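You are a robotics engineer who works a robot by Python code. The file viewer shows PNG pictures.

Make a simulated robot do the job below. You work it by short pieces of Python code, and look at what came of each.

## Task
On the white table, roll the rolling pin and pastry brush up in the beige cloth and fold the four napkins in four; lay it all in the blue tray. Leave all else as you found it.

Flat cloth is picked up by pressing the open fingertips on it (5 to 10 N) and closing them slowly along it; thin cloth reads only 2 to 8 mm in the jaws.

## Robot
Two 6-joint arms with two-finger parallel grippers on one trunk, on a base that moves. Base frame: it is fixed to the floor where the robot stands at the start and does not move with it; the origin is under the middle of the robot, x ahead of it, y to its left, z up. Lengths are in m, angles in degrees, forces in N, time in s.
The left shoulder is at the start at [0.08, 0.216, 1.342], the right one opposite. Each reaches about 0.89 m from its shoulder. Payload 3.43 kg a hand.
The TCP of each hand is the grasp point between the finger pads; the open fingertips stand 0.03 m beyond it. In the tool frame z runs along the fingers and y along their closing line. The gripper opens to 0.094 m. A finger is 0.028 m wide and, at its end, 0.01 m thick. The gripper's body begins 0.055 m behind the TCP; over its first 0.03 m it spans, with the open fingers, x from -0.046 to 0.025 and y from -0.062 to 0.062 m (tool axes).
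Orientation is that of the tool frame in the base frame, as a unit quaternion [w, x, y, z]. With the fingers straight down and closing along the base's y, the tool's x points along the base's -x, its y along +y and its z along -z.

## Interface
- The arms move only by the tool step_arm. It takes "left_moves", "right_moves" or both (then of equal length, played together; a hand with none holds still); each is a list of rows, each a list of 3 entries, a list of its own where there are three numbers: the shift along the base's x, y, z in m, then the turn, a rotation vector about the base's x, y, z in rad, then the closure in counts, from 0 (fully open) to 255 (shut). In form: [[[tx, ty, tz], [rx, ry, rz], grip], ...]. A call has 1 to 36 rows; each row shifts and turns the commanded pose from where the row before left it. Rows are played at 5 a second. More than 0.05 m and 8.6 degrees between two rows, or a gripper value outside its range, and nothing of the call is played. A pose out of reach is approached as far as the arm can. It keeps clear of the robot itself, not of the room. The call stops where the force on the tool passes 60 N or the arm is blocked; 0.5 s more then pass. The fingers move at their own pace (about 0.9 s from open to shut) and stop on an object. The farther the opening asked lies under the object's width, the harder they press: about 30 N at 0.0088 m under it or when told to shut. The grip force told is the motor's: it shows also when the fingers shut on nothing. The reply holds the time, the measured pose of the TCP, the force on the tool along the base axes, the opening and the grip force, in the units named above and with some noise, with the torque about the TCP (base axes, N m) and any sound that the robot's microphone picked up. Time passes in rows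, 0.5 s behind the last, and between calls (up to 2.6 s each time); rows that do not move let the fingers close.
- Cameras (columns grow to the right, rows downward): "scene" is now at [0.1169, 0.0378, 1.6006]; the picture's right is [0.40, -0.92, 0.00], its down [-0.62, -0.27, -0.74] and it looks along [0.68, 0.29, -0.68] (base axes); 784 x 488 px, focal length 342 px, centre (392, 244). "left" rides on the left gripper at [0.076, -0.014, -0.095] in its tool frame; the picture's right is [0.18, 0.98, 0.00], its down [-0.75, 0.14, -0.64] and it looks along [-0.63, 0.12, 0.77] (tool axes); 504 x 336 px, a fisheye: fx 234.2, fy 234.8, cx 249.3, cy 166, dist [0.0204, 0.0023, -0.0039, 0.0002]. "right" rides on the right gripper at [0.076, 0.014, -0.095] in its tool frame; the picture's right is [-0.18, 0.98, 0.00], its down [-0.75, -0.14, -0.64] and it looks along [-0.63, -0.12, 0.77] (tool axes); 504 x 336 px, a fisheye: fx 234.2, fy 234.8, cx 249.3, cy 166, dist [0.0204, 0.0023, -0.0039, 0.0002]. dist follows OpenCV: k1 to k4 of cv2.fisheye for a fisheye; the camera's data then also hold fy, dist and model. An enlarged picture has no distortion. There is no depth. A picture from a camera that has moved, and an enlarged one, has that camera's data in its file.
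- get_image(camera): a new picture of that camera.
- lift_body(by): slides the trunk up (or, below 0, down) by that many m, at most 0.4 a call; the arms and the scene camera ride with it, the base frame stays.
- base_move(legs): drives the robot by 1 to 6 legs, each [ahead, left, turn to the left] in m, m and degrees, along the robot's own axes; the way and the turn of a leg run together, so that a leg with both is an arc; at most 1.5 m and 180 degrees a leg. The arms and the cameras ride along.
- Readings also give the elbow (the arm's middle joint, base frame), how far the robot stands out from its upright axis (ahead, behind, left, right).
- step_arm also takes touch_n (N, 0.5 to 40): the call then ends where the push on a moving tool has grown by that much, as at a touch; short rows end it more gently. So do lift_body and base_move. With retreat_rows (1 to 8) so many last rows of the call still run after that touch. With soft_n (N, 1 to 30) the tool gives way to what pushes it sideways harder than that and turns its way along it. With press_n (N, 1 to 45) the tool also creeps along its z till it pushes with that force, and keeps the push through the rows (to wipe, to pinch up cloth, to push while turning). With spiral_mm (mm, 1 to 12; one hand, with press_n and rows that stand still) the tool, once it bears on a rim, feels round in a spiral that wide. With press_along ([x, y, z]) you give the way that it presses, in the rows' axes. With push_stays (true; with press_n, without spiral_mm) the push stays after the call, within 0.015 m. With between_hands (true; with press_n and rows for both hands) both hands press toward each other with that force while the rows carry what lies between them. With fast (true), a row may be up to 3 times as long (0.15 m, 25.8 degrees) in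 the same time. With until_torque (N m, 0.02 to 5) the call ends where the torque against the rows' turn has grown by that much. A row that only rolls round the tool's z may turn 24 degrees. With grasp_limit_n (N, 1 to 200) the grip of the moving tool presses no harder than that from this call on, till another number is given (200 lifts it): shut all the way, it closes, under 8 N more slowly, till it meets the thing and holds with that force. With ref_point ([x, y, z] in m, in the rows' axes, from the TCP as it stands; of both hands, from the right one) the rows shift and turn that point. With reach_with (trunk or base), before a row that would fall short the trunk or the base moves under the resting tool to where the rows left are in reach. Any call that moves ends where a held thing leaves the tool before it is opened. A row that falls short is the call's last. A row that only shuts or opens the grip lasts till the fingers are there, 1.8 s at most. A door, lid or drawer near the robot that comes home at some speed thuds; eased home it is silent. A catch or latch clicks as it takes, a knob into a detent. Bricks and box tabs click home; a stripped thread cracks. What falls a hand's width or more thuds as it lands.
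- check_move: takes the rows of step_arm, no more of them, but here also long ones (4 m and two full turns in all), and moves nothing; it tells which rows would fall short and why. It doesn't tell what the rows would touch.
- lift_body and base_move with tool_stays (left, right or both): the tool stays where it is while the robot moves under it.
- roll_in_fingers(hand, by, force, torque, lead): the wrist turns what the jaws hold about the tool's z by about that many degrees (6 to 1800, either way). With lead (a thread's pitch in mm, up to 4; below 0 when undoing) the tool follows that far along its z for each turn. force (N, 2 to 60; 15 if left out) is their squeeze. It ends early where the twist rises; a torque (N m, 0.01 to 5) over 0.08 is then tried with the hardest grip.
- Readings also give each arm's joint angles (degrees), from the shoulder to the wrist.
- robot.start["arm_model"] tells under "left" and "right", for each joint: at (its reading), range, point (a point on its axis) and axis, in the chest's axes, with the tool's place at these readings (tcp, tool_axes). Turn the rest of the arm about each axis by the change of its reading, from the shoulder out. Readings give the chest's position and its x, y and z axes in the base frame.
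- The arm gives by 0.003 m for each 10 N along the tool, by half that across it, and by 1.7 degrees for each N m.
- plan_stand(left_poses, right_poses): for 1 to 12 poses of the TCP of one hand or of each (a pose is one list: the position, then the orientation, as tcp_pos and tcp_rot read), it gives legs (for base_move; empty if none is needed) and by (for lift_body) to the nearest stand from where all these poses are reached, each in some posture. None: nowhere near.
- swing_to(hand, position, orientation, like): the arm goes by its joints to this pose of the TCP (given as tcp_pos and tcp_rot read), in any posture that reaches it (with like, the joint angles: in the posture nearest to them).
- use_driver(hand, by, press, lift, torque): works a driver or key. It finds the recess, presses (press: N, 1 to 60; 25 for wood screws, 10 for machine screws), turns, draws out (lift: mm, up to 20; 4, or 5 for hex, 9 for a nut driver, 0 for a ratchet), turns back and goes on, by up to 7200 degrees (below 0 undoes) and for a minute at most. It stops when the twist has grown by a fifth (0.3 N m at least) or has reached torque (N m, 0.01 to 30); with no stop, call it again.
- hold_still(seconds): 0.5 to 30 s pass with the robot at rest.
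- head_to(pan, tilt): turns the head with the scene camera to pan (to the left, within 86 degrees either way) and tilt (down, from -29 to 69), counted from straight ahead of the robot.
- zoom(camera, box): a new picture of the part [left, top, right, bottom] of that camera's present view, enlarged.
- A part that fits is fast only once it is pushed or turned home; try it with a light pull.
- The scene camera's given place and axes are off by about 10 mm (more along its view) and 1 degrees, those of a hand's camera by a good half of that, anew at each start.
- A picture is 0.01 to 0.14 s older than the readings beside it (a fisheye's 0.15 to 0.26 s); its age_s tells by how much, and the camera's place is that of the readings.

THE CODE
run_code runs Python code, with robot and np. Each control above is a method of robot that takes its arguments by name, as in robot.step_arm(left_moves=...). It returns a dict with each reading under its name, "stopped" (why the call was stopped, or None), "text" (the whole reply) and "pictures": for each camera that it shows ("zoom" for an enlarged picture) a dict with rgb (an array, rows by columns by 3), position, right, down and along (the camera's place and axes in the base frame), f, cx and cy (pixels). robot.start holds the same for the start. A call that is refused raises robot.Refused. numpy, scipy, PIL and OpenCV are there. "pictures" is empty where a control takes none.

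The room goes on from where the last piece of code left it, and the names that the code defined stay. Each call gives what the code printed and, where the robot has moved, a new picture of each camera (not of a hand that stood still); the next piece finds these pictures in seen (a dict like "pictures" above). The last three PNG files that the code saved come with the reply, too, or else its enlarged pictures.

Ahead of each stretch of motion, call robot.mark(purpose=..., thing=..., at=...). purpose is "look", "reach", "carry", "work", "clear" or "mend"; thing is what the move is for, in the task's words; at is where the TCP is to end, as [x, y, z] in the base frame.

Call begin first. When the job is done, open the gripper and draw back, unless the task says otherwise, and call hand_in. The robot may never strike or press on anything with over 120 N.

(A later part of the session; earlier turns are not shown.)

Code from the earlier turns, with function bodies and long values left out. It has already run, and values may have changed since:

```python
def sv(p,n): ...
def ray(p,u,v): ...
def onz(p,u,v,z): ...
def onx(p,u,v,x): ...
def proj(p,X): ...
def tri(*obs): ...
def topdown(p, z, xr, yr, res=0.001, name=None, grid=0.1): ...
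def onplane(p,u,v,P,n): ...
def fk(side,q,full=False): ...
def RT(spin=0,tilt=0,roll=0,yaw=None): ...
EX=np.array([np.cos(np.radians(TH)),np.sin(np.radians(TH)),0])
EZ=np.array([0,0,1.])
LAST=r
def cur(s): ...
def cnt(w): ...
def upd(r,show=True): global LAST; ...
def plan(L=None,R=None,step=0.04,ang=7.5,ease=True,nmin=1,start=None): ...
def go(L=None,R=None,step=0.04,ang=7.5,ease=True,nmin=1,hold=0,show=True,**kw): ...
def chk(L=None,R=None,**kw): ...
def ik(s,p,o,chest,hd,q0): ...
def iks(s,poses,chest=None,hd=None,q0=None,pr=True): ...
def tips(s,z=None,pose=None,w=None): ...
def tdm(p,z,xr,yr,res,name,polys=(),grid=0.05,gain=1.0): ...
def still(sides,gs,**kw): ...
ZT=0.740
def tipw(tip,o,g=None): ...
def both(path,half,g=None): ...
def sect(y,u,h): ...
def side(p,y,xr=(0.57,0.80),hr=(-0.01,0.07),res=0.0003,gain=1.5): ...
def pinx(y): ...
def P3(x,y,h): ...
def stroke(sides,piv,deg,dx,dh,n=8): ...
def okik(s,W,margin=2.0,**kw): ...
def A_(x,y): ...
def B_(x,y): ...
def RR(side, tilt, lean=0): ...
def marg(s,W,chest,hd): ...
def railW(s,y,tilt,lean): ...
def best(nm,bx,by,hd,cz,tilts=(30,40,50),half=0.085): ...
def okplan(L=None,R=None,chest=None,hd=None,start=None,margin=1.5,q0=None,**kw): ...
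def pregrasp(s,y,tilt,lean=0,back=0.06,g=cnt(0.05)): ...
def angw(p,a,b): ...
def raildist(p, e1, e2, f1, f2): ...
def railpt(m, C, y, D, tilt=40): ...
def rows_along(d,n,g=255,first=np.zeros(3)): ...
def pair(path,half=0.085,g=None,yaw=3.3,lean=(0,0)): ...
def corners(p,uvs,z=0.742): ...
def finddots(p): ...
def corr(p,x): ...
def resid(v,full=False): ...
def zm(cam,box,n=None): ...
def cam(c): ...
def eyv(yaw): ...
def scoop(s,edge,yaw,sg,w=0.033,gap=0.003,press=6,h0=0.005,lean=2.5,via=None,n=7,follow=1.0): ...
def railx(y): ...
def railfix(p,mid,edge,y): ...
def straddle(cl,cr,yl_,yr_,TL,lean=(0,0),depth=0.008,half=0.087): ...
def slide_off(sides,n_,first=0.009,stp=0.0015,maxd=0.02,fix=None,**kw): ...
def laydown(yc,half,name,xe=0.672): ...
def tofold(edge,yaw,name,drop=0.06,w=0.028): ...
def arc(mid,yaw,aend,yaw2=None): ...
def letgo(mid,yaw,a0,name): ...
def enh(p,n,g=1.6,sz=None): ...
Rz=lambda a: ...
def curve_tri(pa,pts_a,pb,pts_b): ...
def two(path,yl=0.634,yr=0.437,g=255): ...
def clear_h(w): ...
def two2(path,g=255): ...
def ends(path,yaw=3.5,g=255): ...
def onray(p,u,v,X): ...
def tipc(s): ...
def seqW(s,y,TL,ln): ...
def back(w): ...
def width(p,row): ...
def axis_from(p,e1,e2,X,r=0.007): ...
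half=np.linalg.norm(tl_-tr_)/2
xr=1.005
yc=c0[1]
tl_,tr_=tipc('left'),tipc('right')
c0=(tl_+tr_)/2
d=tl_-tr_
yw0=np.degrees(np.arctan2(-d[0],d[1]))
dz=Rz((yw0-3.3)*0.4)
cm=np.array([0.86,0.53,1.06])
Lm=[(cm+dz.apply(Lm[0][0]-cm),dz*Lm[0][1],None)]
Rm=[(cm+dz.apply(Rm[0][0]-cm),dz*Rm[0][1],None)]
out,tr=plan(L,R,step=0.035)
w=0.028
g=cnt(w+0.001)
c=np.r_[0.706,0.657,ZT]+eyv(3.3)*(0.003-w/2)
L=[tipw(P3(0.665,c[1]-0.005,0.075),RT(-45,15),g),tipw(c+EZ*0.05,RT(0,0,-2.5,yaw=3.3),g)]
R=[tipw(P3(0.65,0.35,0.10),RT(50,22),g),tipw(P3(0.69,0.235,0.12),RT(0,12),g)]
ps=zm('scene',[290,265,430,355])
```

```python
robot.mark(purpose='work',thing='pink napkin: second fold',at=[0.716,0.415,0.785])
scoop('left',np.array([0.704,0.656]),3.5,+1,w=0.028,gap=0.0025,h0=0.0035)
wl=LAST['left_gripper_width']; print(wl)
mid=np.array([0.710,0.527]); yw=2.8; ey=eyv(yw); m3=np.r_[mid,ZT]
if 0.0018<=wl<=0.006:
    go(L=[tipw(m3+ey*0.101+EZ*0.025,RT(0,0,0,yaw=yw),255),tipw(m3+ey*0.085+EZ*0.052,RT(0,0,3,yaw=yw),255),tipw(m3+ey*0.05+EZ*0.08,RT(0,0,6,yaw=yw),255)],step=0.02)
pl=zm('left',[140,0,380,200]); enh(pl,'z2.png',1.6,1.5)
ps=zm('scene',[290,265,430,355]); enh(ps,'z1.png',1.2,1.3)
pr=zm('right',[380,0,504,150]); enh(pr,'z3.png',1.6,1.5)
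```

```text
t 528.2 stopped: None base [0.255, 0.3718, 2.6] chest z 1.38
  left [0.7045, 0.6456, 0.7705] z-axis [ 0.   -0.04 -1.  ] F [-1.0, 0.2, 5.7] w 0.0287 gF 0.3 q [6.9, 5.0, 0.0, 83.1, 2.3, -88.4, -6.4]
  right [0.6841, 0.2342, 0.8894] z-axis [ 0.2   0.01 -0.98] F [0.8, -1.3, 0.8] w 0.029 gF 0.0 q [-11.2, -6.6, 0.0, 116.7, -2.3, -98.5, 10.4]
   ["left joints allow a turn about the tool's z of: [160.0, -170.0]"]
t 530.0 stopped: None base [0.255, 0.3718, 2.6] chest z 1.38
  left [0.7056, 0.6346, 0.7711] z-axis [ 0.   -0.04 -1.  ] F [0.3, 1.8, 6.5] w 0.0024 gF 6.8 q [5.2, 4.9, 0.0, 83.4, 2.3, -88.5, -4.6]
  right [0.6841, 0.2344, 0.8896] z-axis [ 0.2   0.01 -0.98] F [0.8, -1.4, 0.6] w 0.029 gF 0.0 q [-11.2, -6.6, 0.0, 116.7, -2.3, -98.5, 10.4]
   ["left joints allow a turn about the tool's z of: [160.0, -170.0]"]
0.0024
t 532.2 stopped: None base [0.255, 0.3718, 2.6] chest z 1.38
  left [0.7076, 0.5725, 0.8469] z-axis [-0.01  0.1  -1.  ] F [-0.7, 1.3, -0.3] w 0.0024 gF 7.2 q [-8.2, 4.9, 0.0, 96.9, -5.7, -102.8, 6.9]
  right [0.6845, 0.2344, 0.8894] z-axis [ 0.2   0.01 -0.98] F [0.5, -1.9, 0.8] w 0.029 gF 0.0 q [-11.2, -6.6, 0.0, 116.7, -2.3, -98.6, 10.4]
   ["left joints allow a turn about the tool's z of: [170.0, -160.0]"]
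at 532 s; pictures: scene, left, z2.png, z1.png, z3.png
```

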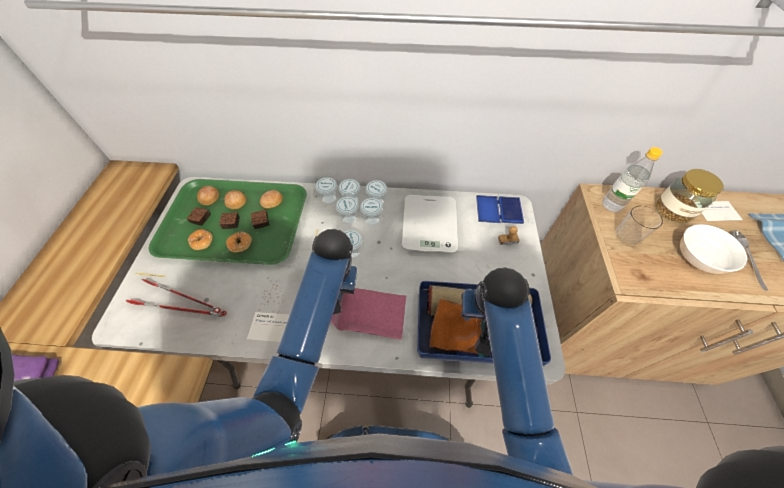

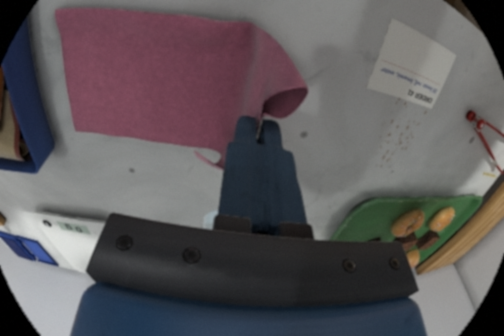

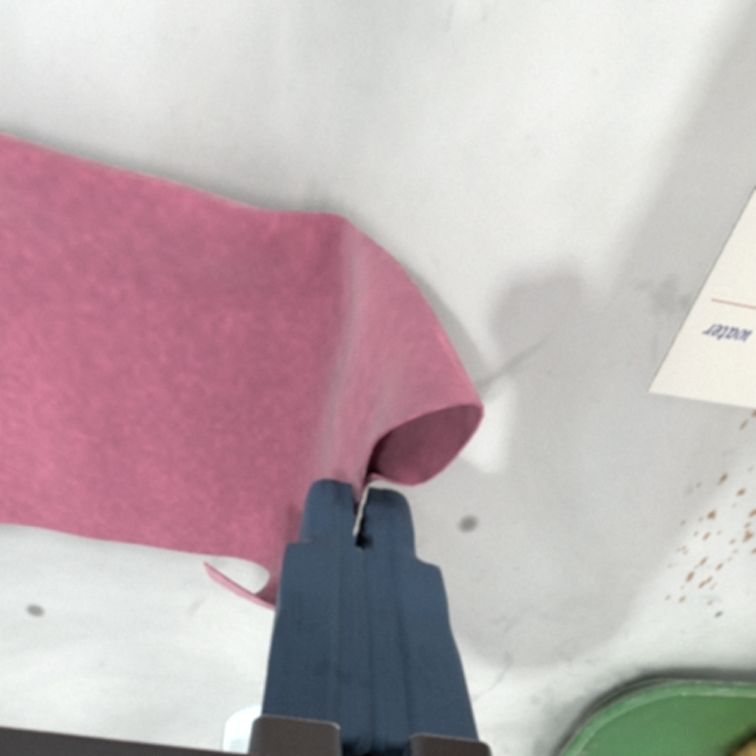

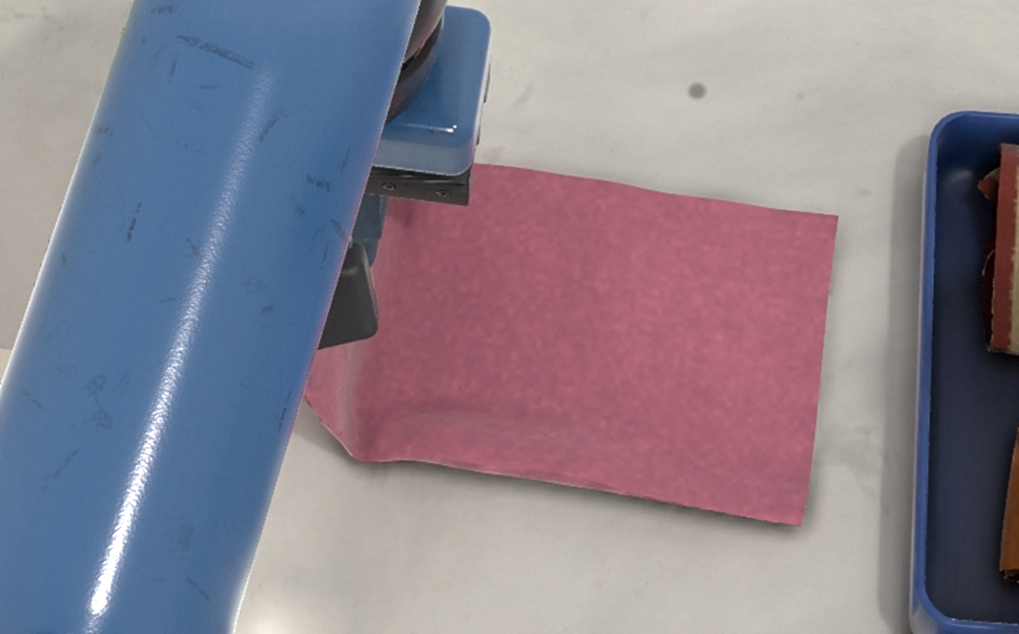

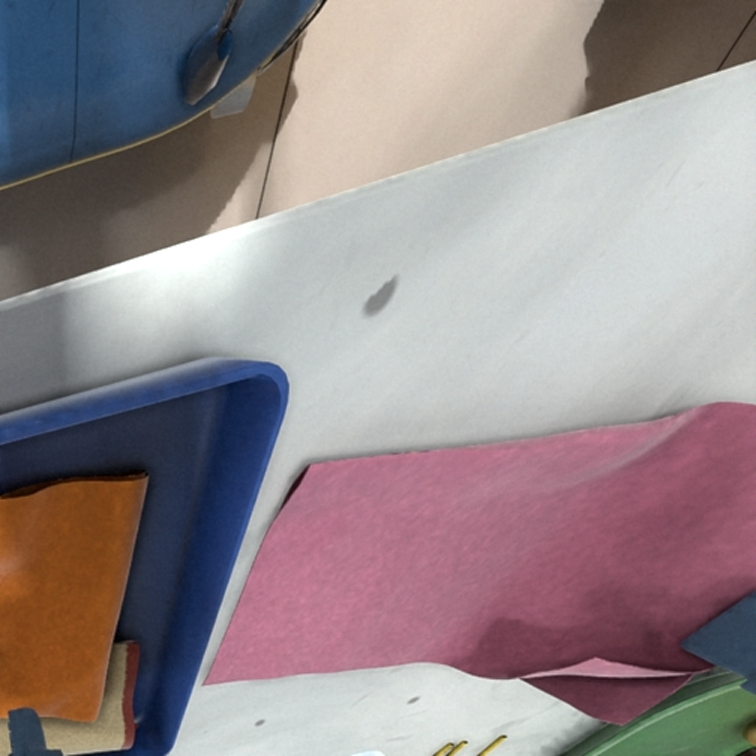

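```python
aend=-0.102
L=[tipw(m3+ey*a+EZ*h,RT(sp,t,ro,yaw=yw),255) for a,h,ro,sp,t in [(0.0,0.091,10,22,3),(-0.055,0.073,14,30,5),(aend+0.011,0.04,18,22,4),(aend,0.015,20,8,0)]]
assert okplan(L,None,step=0.02); go(L=L,step=0.02)
pl=zm('left',[140,0,380,200]); enh(pl,'z2.png',1.6,1.5)
pr=zm('right',[360,0,504,150]); enh(pr,'z3.png',1.6,1.5)
```

```text
left rows 12 min margin 11.3 at row 3 [0.708 0.533 0.86 ] [ -16.    5.   99.  -10. -104.   31.] max joint step 10
t 535.0 stopped: None base [0.255, 0.3718, 2.6] chest z 1.38
  left [0.7153, 0.4146, 0.7825] z-axis [-0.02  0.35 -0.94] F [-1.1, 1.4, 0.9] w 0.0024 gF 7.0 q [-34.7, 19.1, 0.0, 64.0, -16.6, -94.9, 42.9]
  right [0.6847, 0.2342, 0.8893] z-axis [ 0.2   0.01 -0.98] F [0.3, -1.9, 0.8] w 0.029 gF 0.1 q [-11.2, -6.6, 0.0, 116.7, -2.3, -98.5, 10.4]
   ["left joints allow a turn about the tool's z of: [210.0, -130.0]"]
at 535 s; pictures: scene, left, z2.png, z3.png
```

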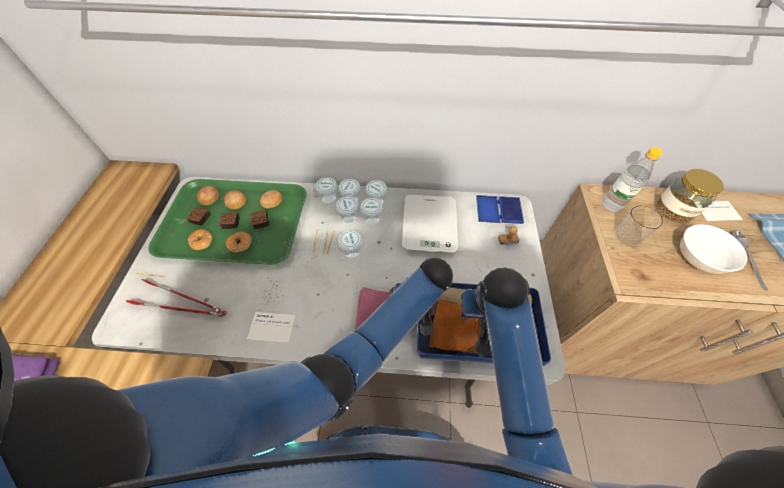

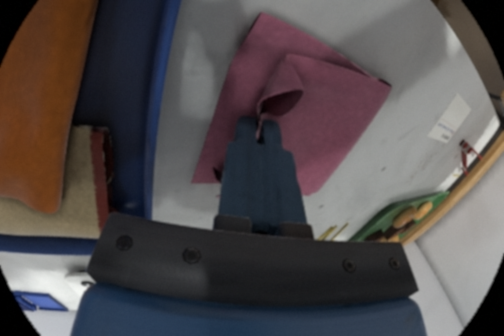

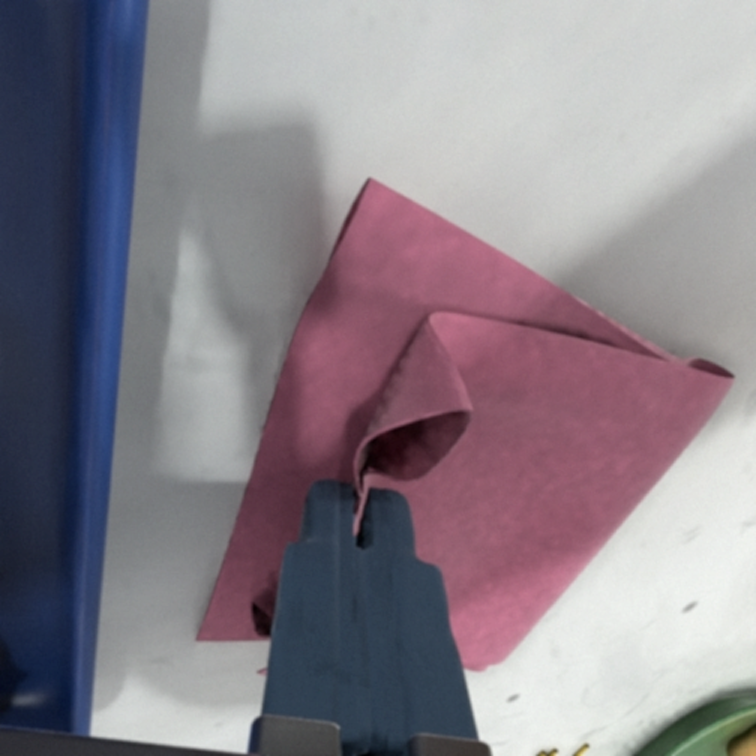

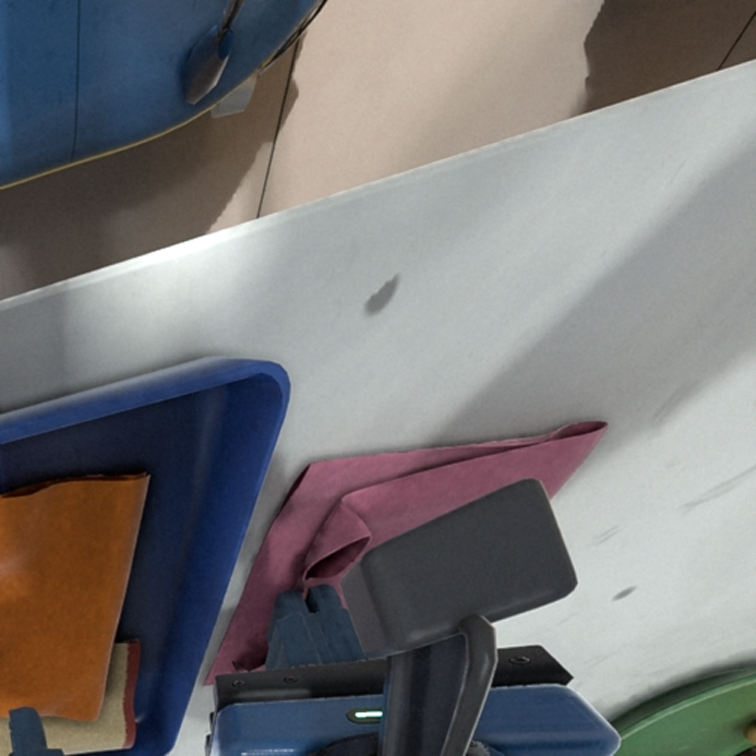

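```python
a0=aend; g=cnt(0.016)
robot.mark(purpose='clear',thing='pink napkin',at=[0.73,0.50,0.85])
still(['left'],[g])
L=[tipw(m3+ey*a+EZ*h+EX*dx,RT(4,0,ro,yaw=yw),g) for a,h,ro,dx in [(a0-0.016,0.015,16,-0.005),(a0-0.029,0.019,10,-0.012)]]
L2=[tipw(m3+ey*(a0-0.024)+EZ*0.06,RT(0,3,4),g),tipw(P3(0.725,0.50,0.085),RT(-10,2,-5),g)]
assert okplan(L+L2,None)
go(L=L,step=0.01,show=False); go(L=L2,hold=1)
pl=zm('left',[100,0,340,200]); enh(pl,'z2.png',1.6,1.5)
pr=zm('right',[370,0,504,130]); enh(pr,'z3.png',1.6,1.5)
ps=zm('scene',[320,265,440,345]); enh(ps,'z1.png',1.25,1.3)
```

```text
t 535.7 stopped: None base [0.255, 0.3718, 2.6] chest z 1.38
  left [0.7154, 0.4145, 0.7823] z-axis [-0.02  0.35 -0.94] F [-0.4, 0.6, 0.3] w 0.0154 gF 0.0 q [-34.7, 19.2, 0.0, 63.9, -16.6, -94.9, 42.9]
  right [0.6845, 0.2343, 0.8894] z-axis [ 0.2   0.01 -0.98] F [0.4, -1.8, 0.6] w 0.029 gF 0.1 q [-11.2, -6.6, 0.0, 116.7, -2.3, -98.5, 10.4]
   ["left joints allow a turn about the tool's z of: [210.0, -130.0]"]
   left rows 7 min margin 15.3 at row 7 [0.724 0.503 0.855] [ -13.    7.   96.    4. -100.    4.] max joint step 10
t 538.5 stopped: None base [0.255, 0.3717, 2.6] chest z 1.38
  left [0.7246, 0.5022, 0.8547] z-axis [ 0.04 -0.09 -1.  ] F [0.3, -0.5, -0.7] w 0.0154 gF 0.0 q [-12.7, 6.8, 0.0, 96.1, 4.7, -99.7, 3.9]
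  right [0.6846, 0.234, 0.8892] z-axis [ 0.2   0.01 -0.98] F [-0.2, -1.6, 0.4] w 0.029 gF 0.0 q [-11.2, -6.6, 0.0, 116.7, -2.3, -98.5, 10.4]
   ["left joints allow a turn about the tool's z of: [170.0, -160.0]"]
at 539 s; pictures: scene, left, z2.png, z3.png, z1.png
```

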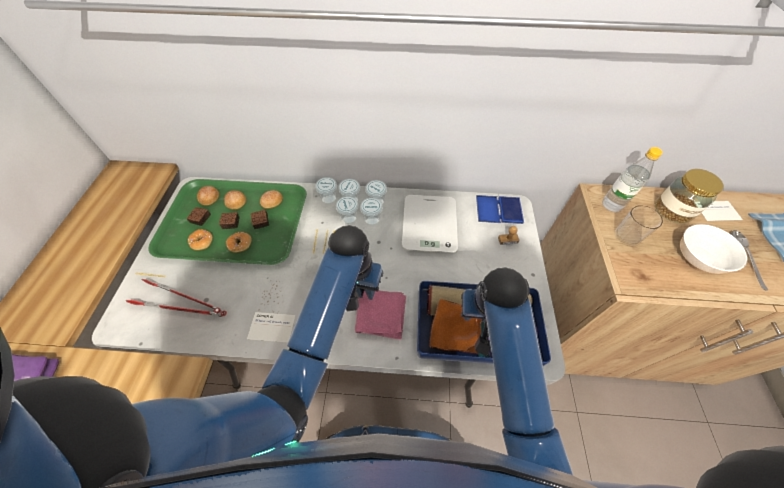

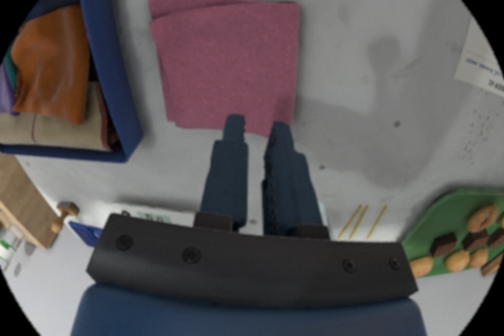

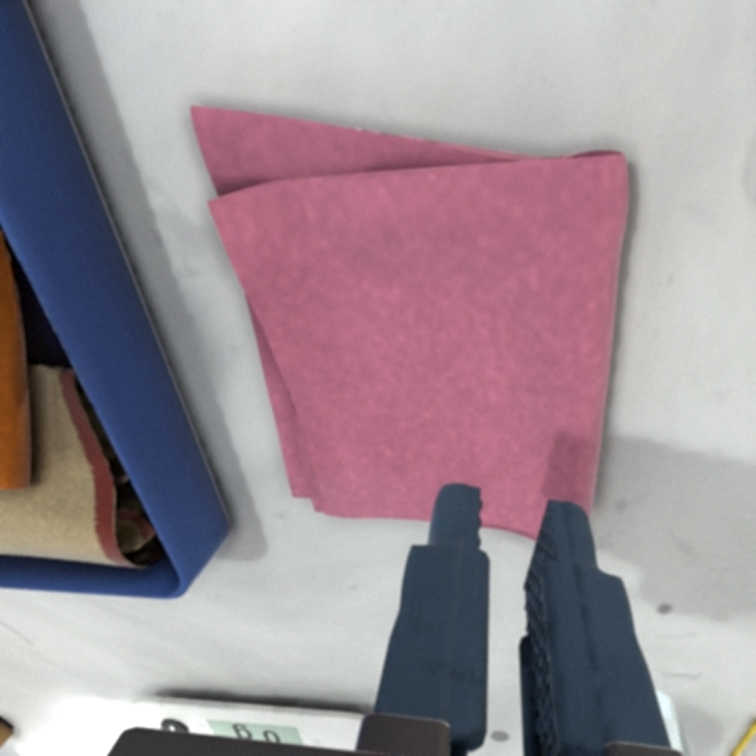

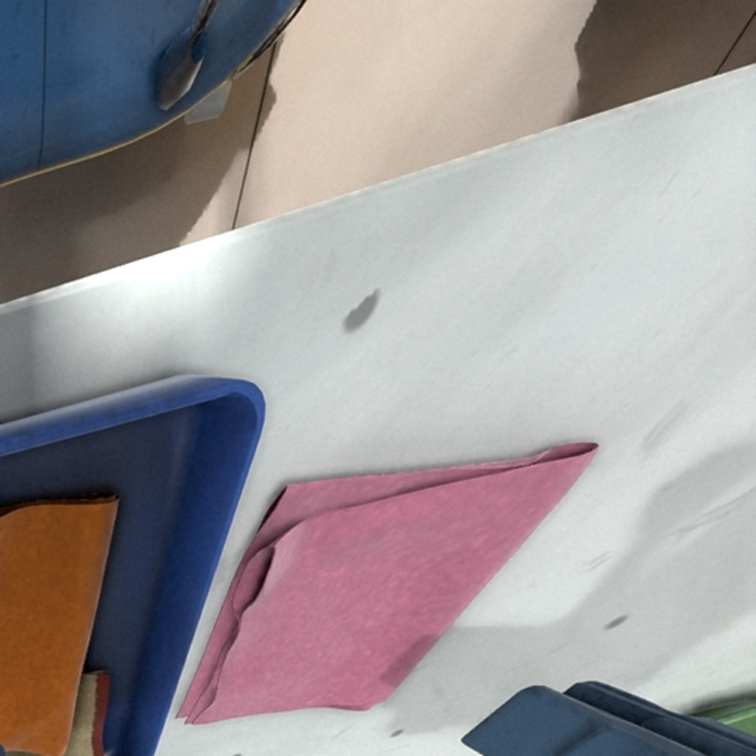

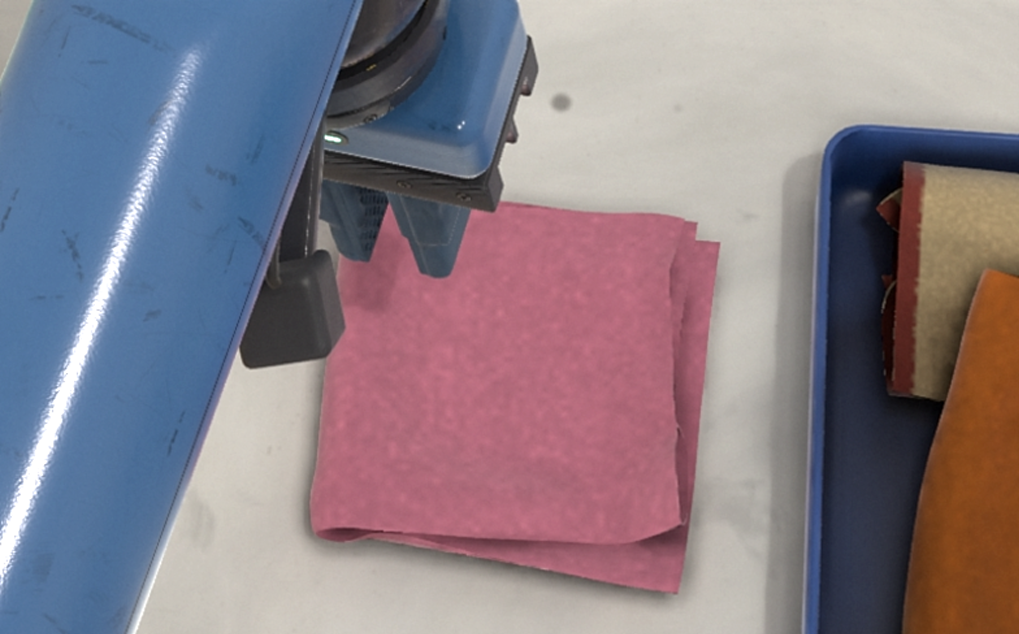

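```python
tdm(cam('left'),ZT+0.005,(0.62,0.82),(0.37,0.57),0.0003,'td.png',gain=1.5)
sl=cam('left'); pL,oL=cur('left')
def fake(w):
    q=dict(sl); Rr=w[1]*oL.inv(); q['position']=w[0]+Rr.apply(np.array(sl['position'])-pL)
    for k in ('right','down','along'): q[k]=Rr.apply(sl[k])
    return q
for nm,w_ in [('a',tipw(P3(0.74,0.71,0.13),RT(-60,14,0))),('b',tipw(P3(0.78,0.70,0.15),RT(-60,14,-25))),('c',tipw(P3(0.78,0.70,0.14),RT(-75,14,-30))),('d',tipw(P3(0.78,0.70,0.14),RT(-30,14,-25)))]:
    print(nm,proj(fake(w_),[[0.775,0.45,0.88],[0.775,0.45,0.76],[0.65,0.45,0.88],[0.775,0.5,0.75]]).round(0).tolist())
```

```text
a [[142.0, 273.0], [146.0, 201.0], [52.0, 251.0], [160.0, 180.0]]
b [[132.0, 178.0], [153.0, 110.0], [53.0, 148.0], [168.0, 92.0]]
c [[165.0, 191.0], [175.0, 121.0], [86.0, 177.0], [184.0, 103.0]]
d [[76.0, 122.0], [127.0, 61.0], [11.0, 52.0], [152.0, 51.0]]
at 539 s; pictures: td.png
```

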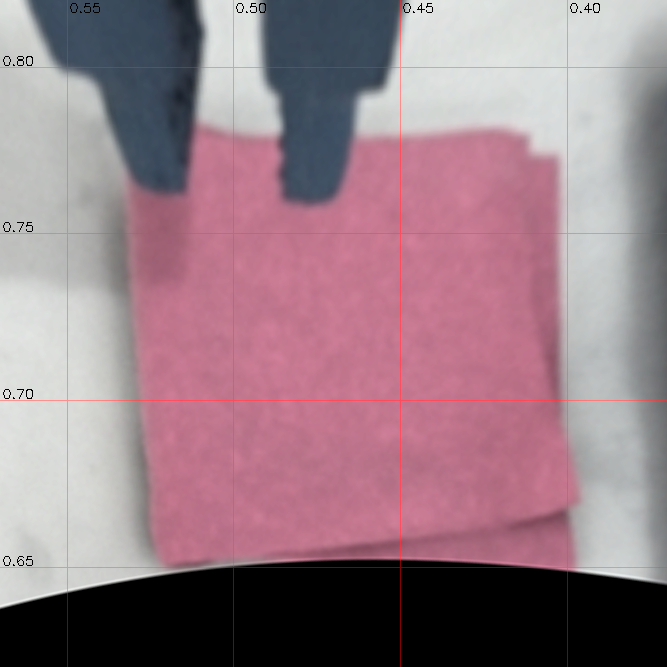

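```python
fm=np.array([0.713,0.5278]); yw=4.0; w=0.032; g=cnt(w+0.001)
c=np.r_[fm,ZT]+eyv(yw)*(0.004-w/2)
L=[tipw(P3(0.755,0.65,0.13),RT(-40,10,-17),cnt(0.03)),tipw(P3(0.78,0.70,0.15),RT(-60,14,-25),cnt(0.04))]
R=[tipw(P3(0.70,0.40,0.10),RT(0,6,0),g),tipw(c+EZ*0.04,RT(0,0,-2.5,yaw=yw),g)]
robot.mark(purpose='reach',thing='pink napkin, folded: its fold',at=[c[0],c[1],0.771])
assert okplan(L,R)
go(L,R,show=False)
scoop('right',fm,yw,+1,w=w,gap=0.004)
still(['right'],[255])
pr=zm('right',[160,10,340,190]); enh(pr,'z3.png',1.7,1.6)
pl=zm('left',[70,20,220,160]); enh(pl,'z2.png',1.7,1.5)
```

```text
left rows 9 min margin 12.8 at row 7 [0.762 0.695 0.91 ] [  22.   12.   96.   25. -102.  -64.] max joint step 13
   right rows 9 min margin 14.2 at row 3 [0.69  0.328 0.882] [ -26.    1.  107.   -4. -101.   24.] max joint step 13
t 543.4 stopped: None base [0.255, 0.3718, 2.6] chest z 1.38
  left [0.7717, 0.7119, 0.9171] z-axis [ 0.27 -0.4  -0.88] F [-1.3, -0.5, -1.2] w 0.0392 gF 0.1 q [24.7, 14.8, 0.0, 92.3, 29.1, -102.0, -73.8]
  right [0.7144, 0.5163, 0.7708] z-axis [ 0.01 -0.04 -1.  ] F [-1.1, 0.1, 5.7] w 0.0322 gF 0.0 q [-42.1, 31.3, 0.0, 44.4, -2.0, -77.0, 41.4]
   ["right joints allow a turn about the tool's z of: [130.0, -210.0]"]
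t 545.2 stopped: None base [0.255, 0.3718, 2.6] chest z 1.3799
  left [0.7717, 0.7122, 0.9167] z-axis [ 0.26 -0.4  -0.88] F [-1.7, -0.5, -1.2] w 0.0392 gF 0.0 q [24.7, 14.8, 0.0, 92.3, 29.1, -102.0, -73.8]
  right [0.7158, 0.5029, 0.7713] z-axis [ 0.01 -0.04 -1.  ] F [-0.7, 0.3, 5.0] w 0.0109 gF 30.0 q [-40.9, 28.8, 0.0, 48.8, -1.9, -78.7, 40.2]
   ["right joints allow a turn about the tool's z of: [130.0, -210.0]"]
t 545.5 stopped: None base [0.255, 0.3718, 2.6] chest z 1.3799
  left [0.7717, 0.7122, 0.9167] z-axis [ 0.26 -0.4  -0.88] F [-1.6, -0.5, -1.3] w 0.0392 gF 0.2 q [24.7, 14.8, 0.0, 92.3, 29.1, -102.0, -73.8]
  right [0.7159, 0.5029, 0.7713] z-axis [ 0.01 -0.04 -1.  ] F [-0.8, 0.2, 5.4] w 0.0109 gF 30.3 q [-40.9, 28.8, 0.0, 48.8, -1.8, -78.7, 40.2]
   ["right joints allow a turn about the tool's z of: [130.0, -210.0]"]
at 546 s; pictures: scene, right, left, z3.png, z2.png
```

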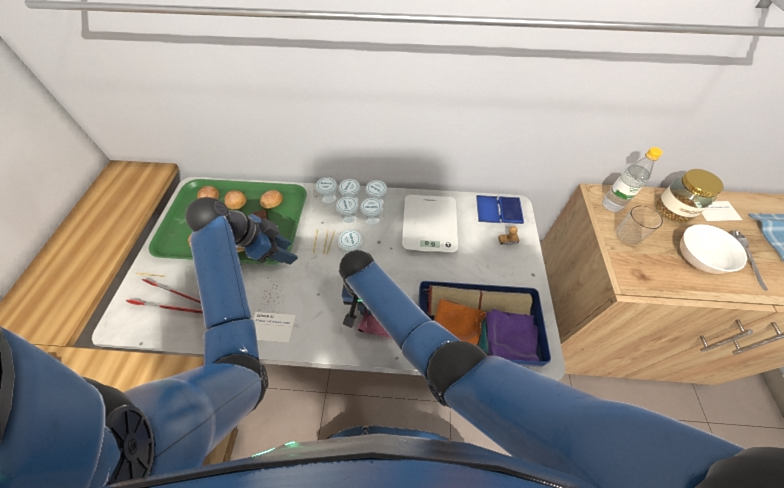

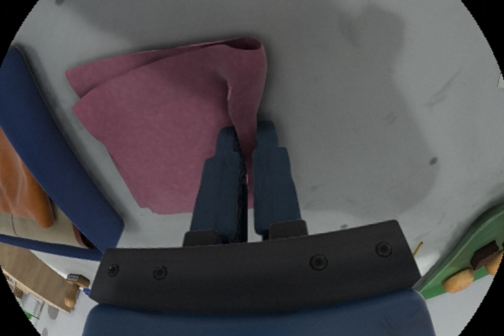

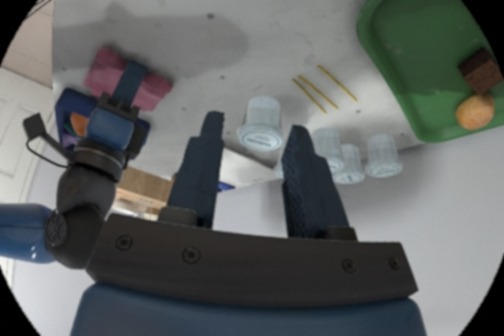

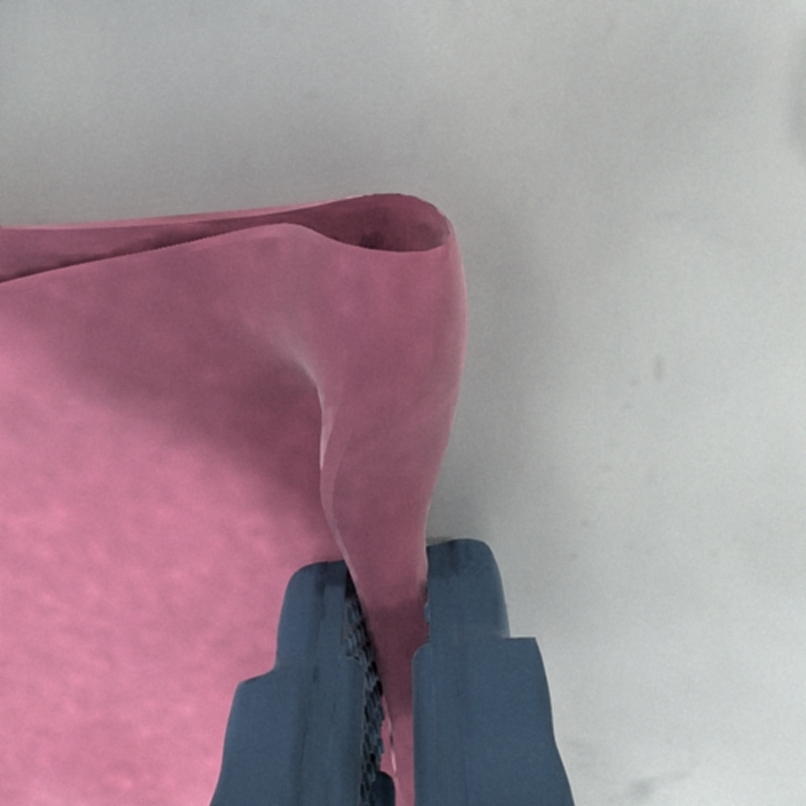

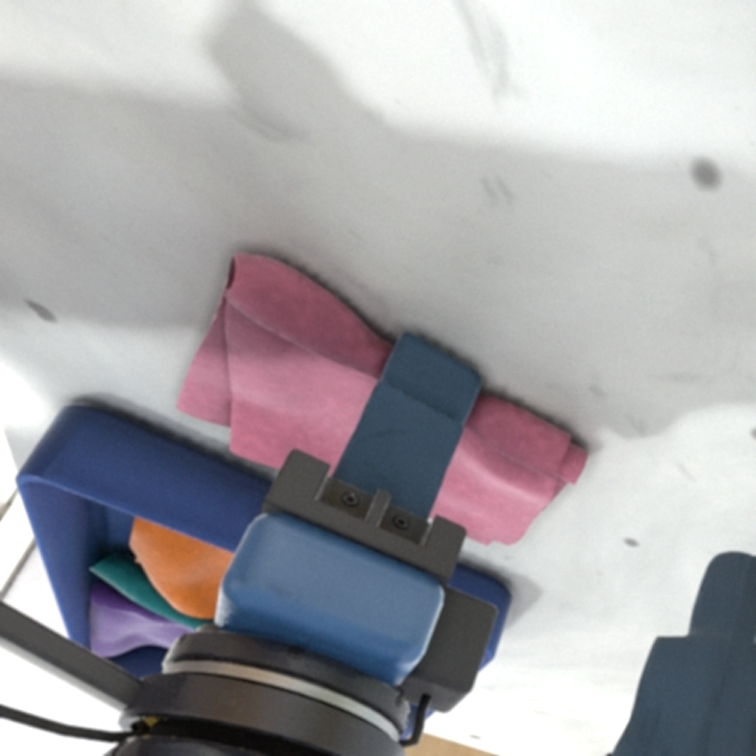

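```python
robot.mark(purpose='carry',thing='pink napkin, folded',at=[0.69,0.24,0.80])
R=[tipw(P3(0.716,0.499,0.02),RT(0,1,-3,yaw=4),255),tipw(P3(0.716,0.491,0.045),RT(0,2,-3,yaw=4),255),tipw(P3(0.716,0.482,0.066),RT(0,2,-3,yaw=4),255)]
go(R=R,step=0.012,hold=2)
pr=zm('right',[150,10,350,210]); enh(pr,'z3.png',1.7,1.6)
pl=zm('left',[65,40,195,170]); enh(pl,'z2.png',1.7,1.7)
```

```text
t 548.1 stopped: None base [0.255, 0.3718, 2.6] chest z 1.38
  left [0.772, 0.7121, 0.9165] z-axis [ 0.27 -0.4  -0.88] F [-1.8, -0.5, -1.1] w 0.0392 gF 0.0 q [24.7, 14.8, 0.0, 92.3, 29.1, -102.0, -73.8]
  right [0.7137, 0.4835, 0.8332] z-axis [ 0.04 -0.05 -1.  ] F [-0.4, -1.5, 1.6] w 0.0109 gF 30.0 q [-40.3, 22.4, 0.0, 70.4, -3.8, -93.1, 38.6]
   ["right joints allow a turn about the tool's z of: [130.0, -210.0]"]
at 548 s; pictures: scene, right, z3.png, z2.png
```

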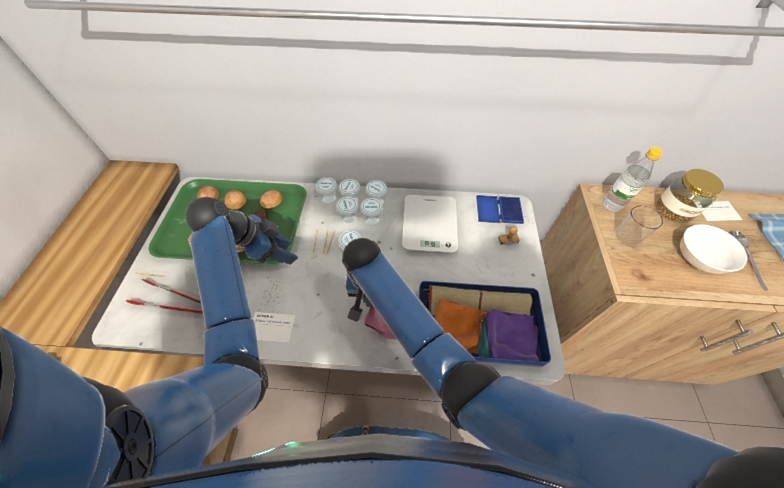

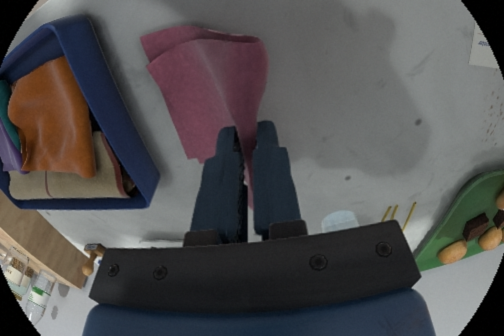

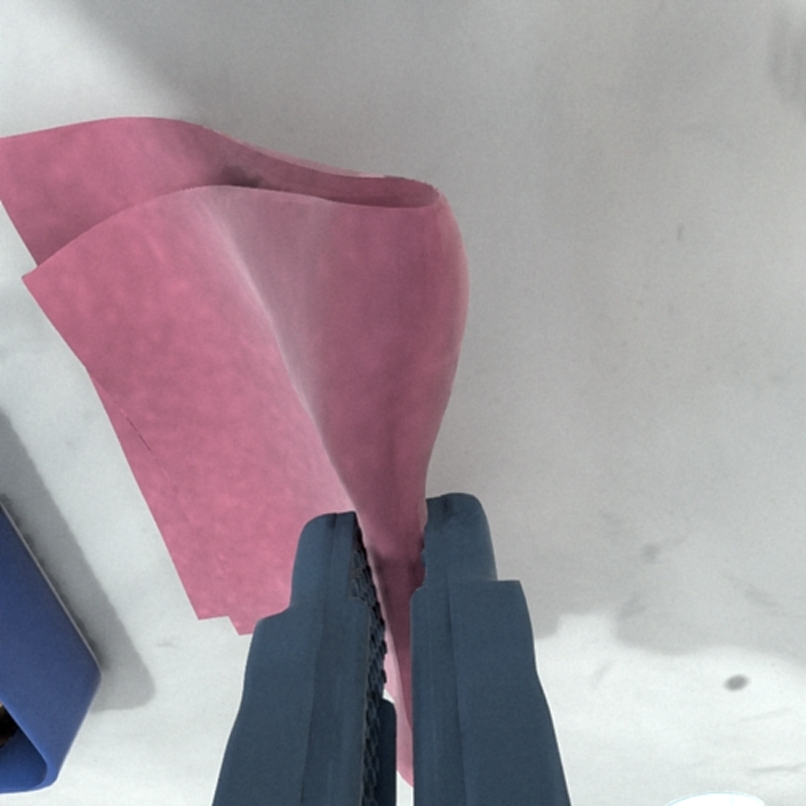

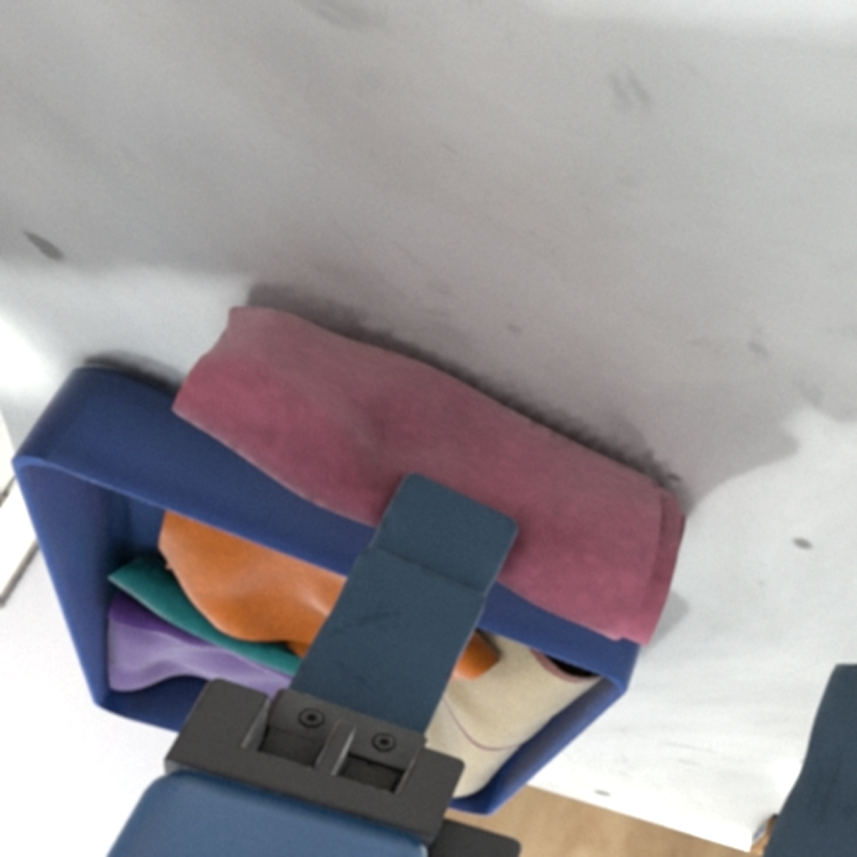

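```python
R=[tipw(P3(0.715,0.468,0.092),RT(0,4,-3,yaw=4),255),tipw(P3(0.714,0.455,0.118),RT(0,5,-2,yaw=4),255),tipw(P3(0.713,0.45,0.128),RT(0,5,-2,yaw=4),255)]
go(R=R,step=0.012,hold=4)
pr=zm('right',[150,10,350,210]); enh(pr,'z3.png',1.7,1.6)
pl=zm('left',[50,60,200,210]); enh(pl,'z2.png',1.7,1.7)
ps=zm('scene',[335,275,425,345]); enh(ps,'z1.png',1.3,1.2)
```

```text
t 550.7 stopped: None base [0.255, 0.3718, 2.6] chest z 1.38
  left [0.772, 0.7121, 0.9165] z-axis [ 0.27 -0.4  -0.88] F [-1.8, -0.5, -1.3] w 0.0392 gF 0.0 q [24.7, 14.8, 0.0, 92.3, 29.1, -102.0, -73.8]
  right [0.7109, 0.4516, 0.8977] z-axis [ 0.08 -0.04 -1.  ] F [1.2, -0.5, 0.2] w 0.0109 gF 29.8 q [-38.1, 17.7, 0.0, 89.1, -5.0, -104.5, 35.3]
   ["right joints allow a turn about the tool's z of: [130.0, -200.0]"]
at 552 s; pictures: scene, right, z3.png, z2.png, z1.png
```

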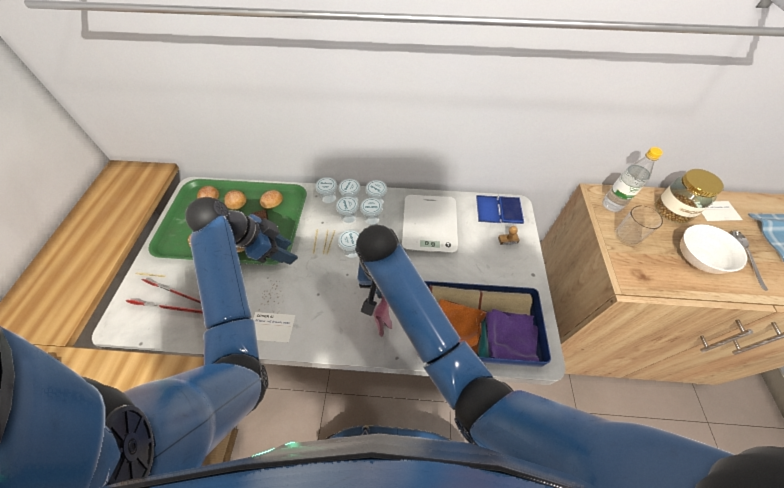

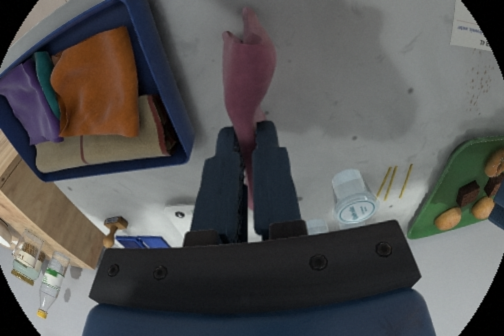

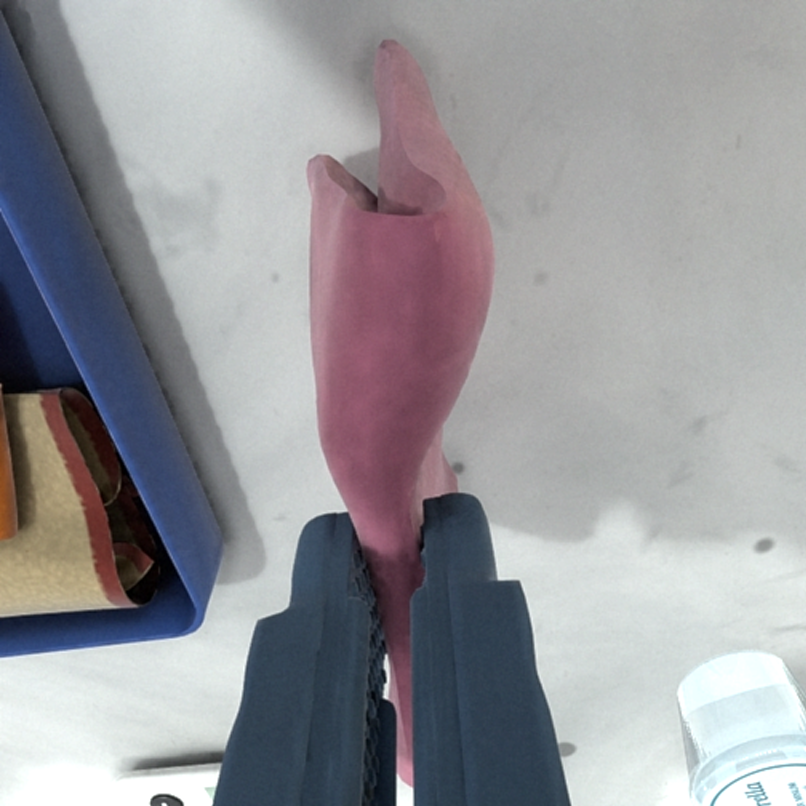

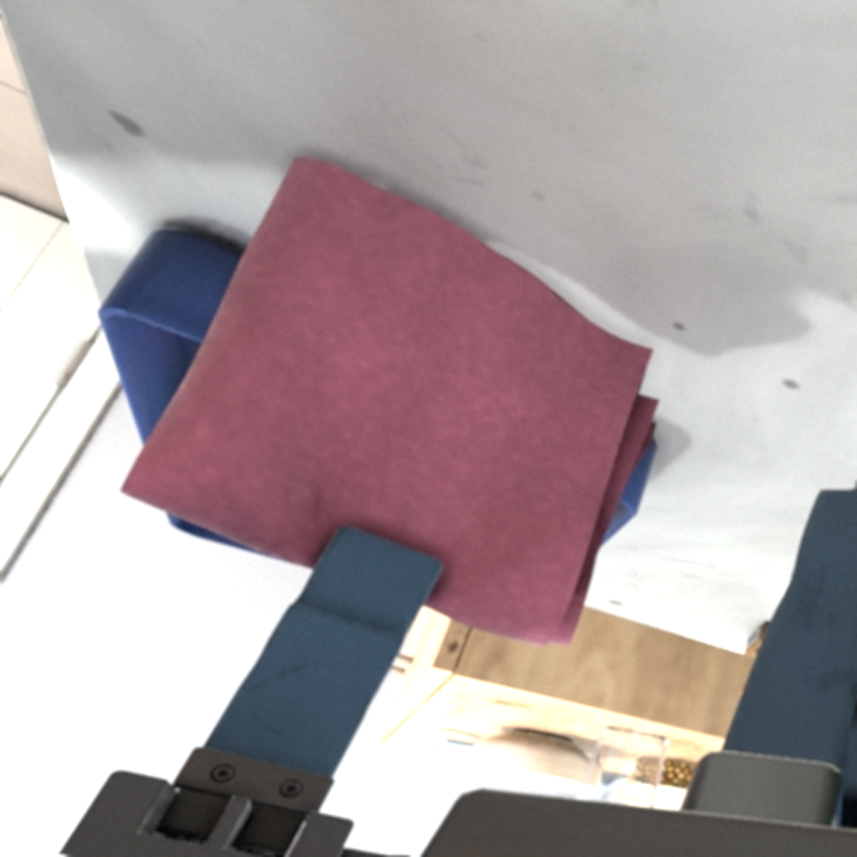

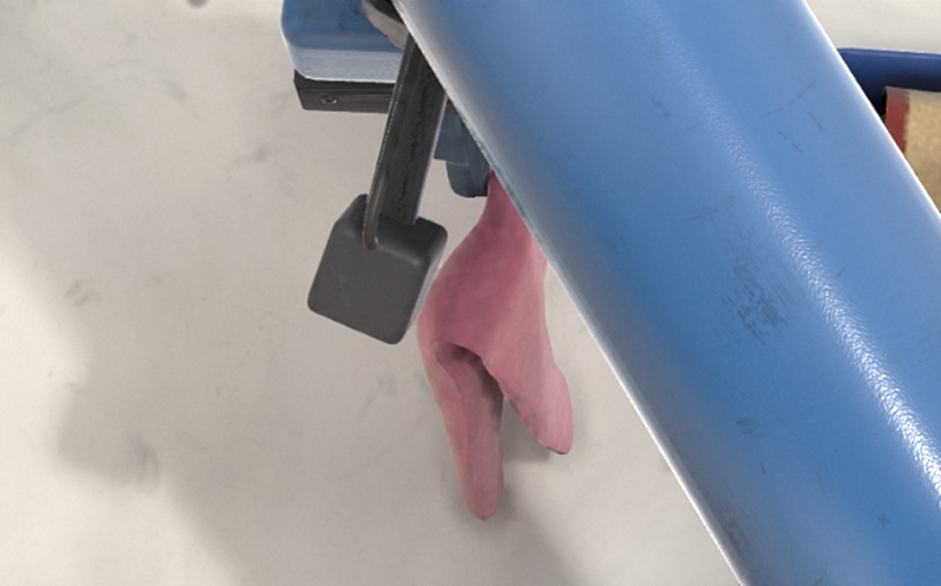

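```python
print(tipc('right'))
print(tri((ps,484/1.2,518/1.2),(pr,389/1.6,41/1.6),(pl,298/1.7,158/1.7)))
print(tri((ps,562/1.2,453/1.2),(pr,320/1.6,156/1.6)))
print(tri((ps,438/1.2,345/1.2),(pr,440/1.6,210/1.6),(pl,123/1.7,490/1.7)))
print(onplane(pl,651/1.7,350/1.7,[0.77,0.46,0.76],np.array([0,1.,0])),onplane(pl,657/1.7,400/1.7,[0.77,0.445,0.76],np.array([0,1.,0])),onplane(pl,570/1.7,641/1.7,[0.77,0.452,0.76],np.array([0,1.,0])))
p=zm('scene',[405,265,565,375]); tdm(p,ZT+0.02,(0.58,0.84),(0.02,0.38),0.0004,'td.png',gain=1.3)
```

```text
[0.7134 0.4504 0.8678]
(array([0.6466, 0.4515, 0.7487]), array([0.0005, 0.0003, 0.0005]))
(array([0.6685, 0.4305, 0.7528]), array([0.0009, 0.0009]))
(array([0.6512, 0.4619, 0.8765]), array([0.0008, 0.0008, 0.0005]))
[0.7647 0.46   0.7562] [0.7764 0.445  0.7678] [0.7729 0.452  0.8799]
at 552 s; pictures: td.png
```

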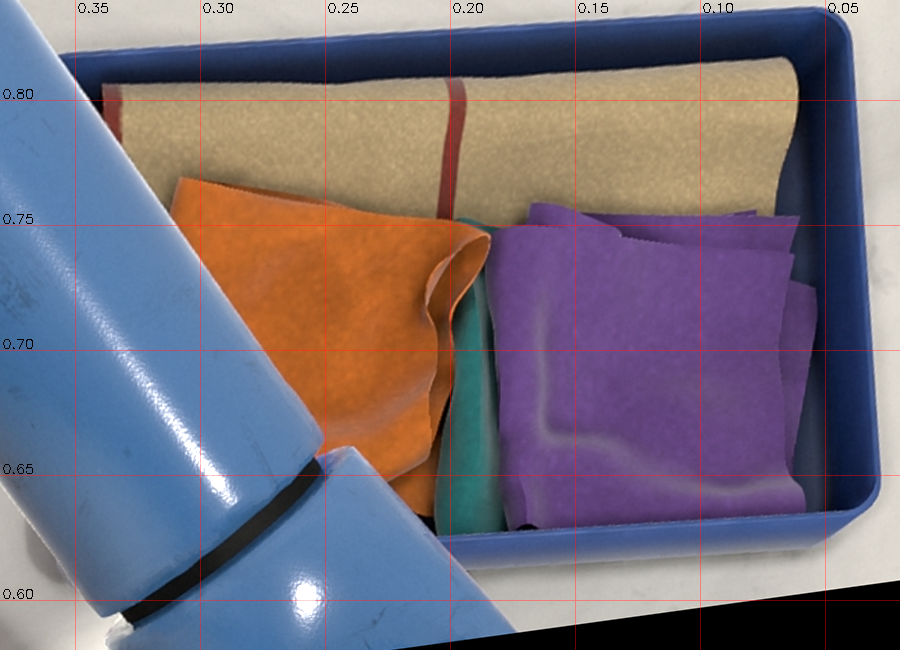

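```python
R=[tipw(P3(0.707,0.425,0.178),RT(0,9,0,yaw=3.5),255),tipw(P3(0.699,0.31,0.186),RT(0,11,0,yaw=3.5),255),tipw(P3(0.697,0.225,0.178),RT(0,10,-3,yaw=3.5),255),tipw(P3(0.696,0.207,0.164),RT(0,8,-5,yaw=3.5),255)]
R2=[tipw(P3(0.696,0.213,0.149),RT(0,6,-7,yaw=3.5),255),tipw(P3(0.695,0.229,0.131),RT(0,4,-10,yaw=3.5),255),tipw(P3(0.693,0.262,0.098),RT(0,2,-14,yaw=3.5),255),tipw(P3(0.691,0.293,0.064),RT(0,0,-18,yaw=3.5),255),tipw(P3(0.690,0.313,0.036),RT(0,0,-20,yaw=3.5),255)]
assert okplan(None,R+R2,step=0.03)
go(R=R,step=0.03,hold=1,show=False)
go(R=R2,step=0.018,hold=1)
pr=zm('right',[100,0,380,230]); enh(pr,'z3.png',1.7,1.6)
ps=zm('scene',[405,265,565,375]); enh(ps,'z1.png',1.3,1.3)
```

```text
right rows 17 min margin 2.8 at row 8 [0.692 0.269 0.954] [ -18.    1.  121.   -5. -112.   14.] max joint step 8
t 557.9 stopped: None base [0.255, 0.3718, 2.6] chest z 1.38
  left [0.7719, 0.7121, 0.9165] z-axis [ 0.27 -0.4  -0.88] F [-0.8, -0.7, -1.4] w 0.0392 gF 0.0 q [24.7, 14.8, 0.0, 92.3, 29.1, -102.0, -73.8]
  right [0.6888, 0.3237, 0.8041] z-axis [ 0.02 -0.34 -0.94] F [1.5, -0.9, 1.1] w 0.0109 gF 29.7 q [-32.1, 9.1, 0.0, 82.0, -17.5, -101.1, 29.5]
   ["right joints allow a turn about the tool's z of: [140.0, -200.0]"]
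at 558 s; pictures: scene, right, z3.png, z1.png
```

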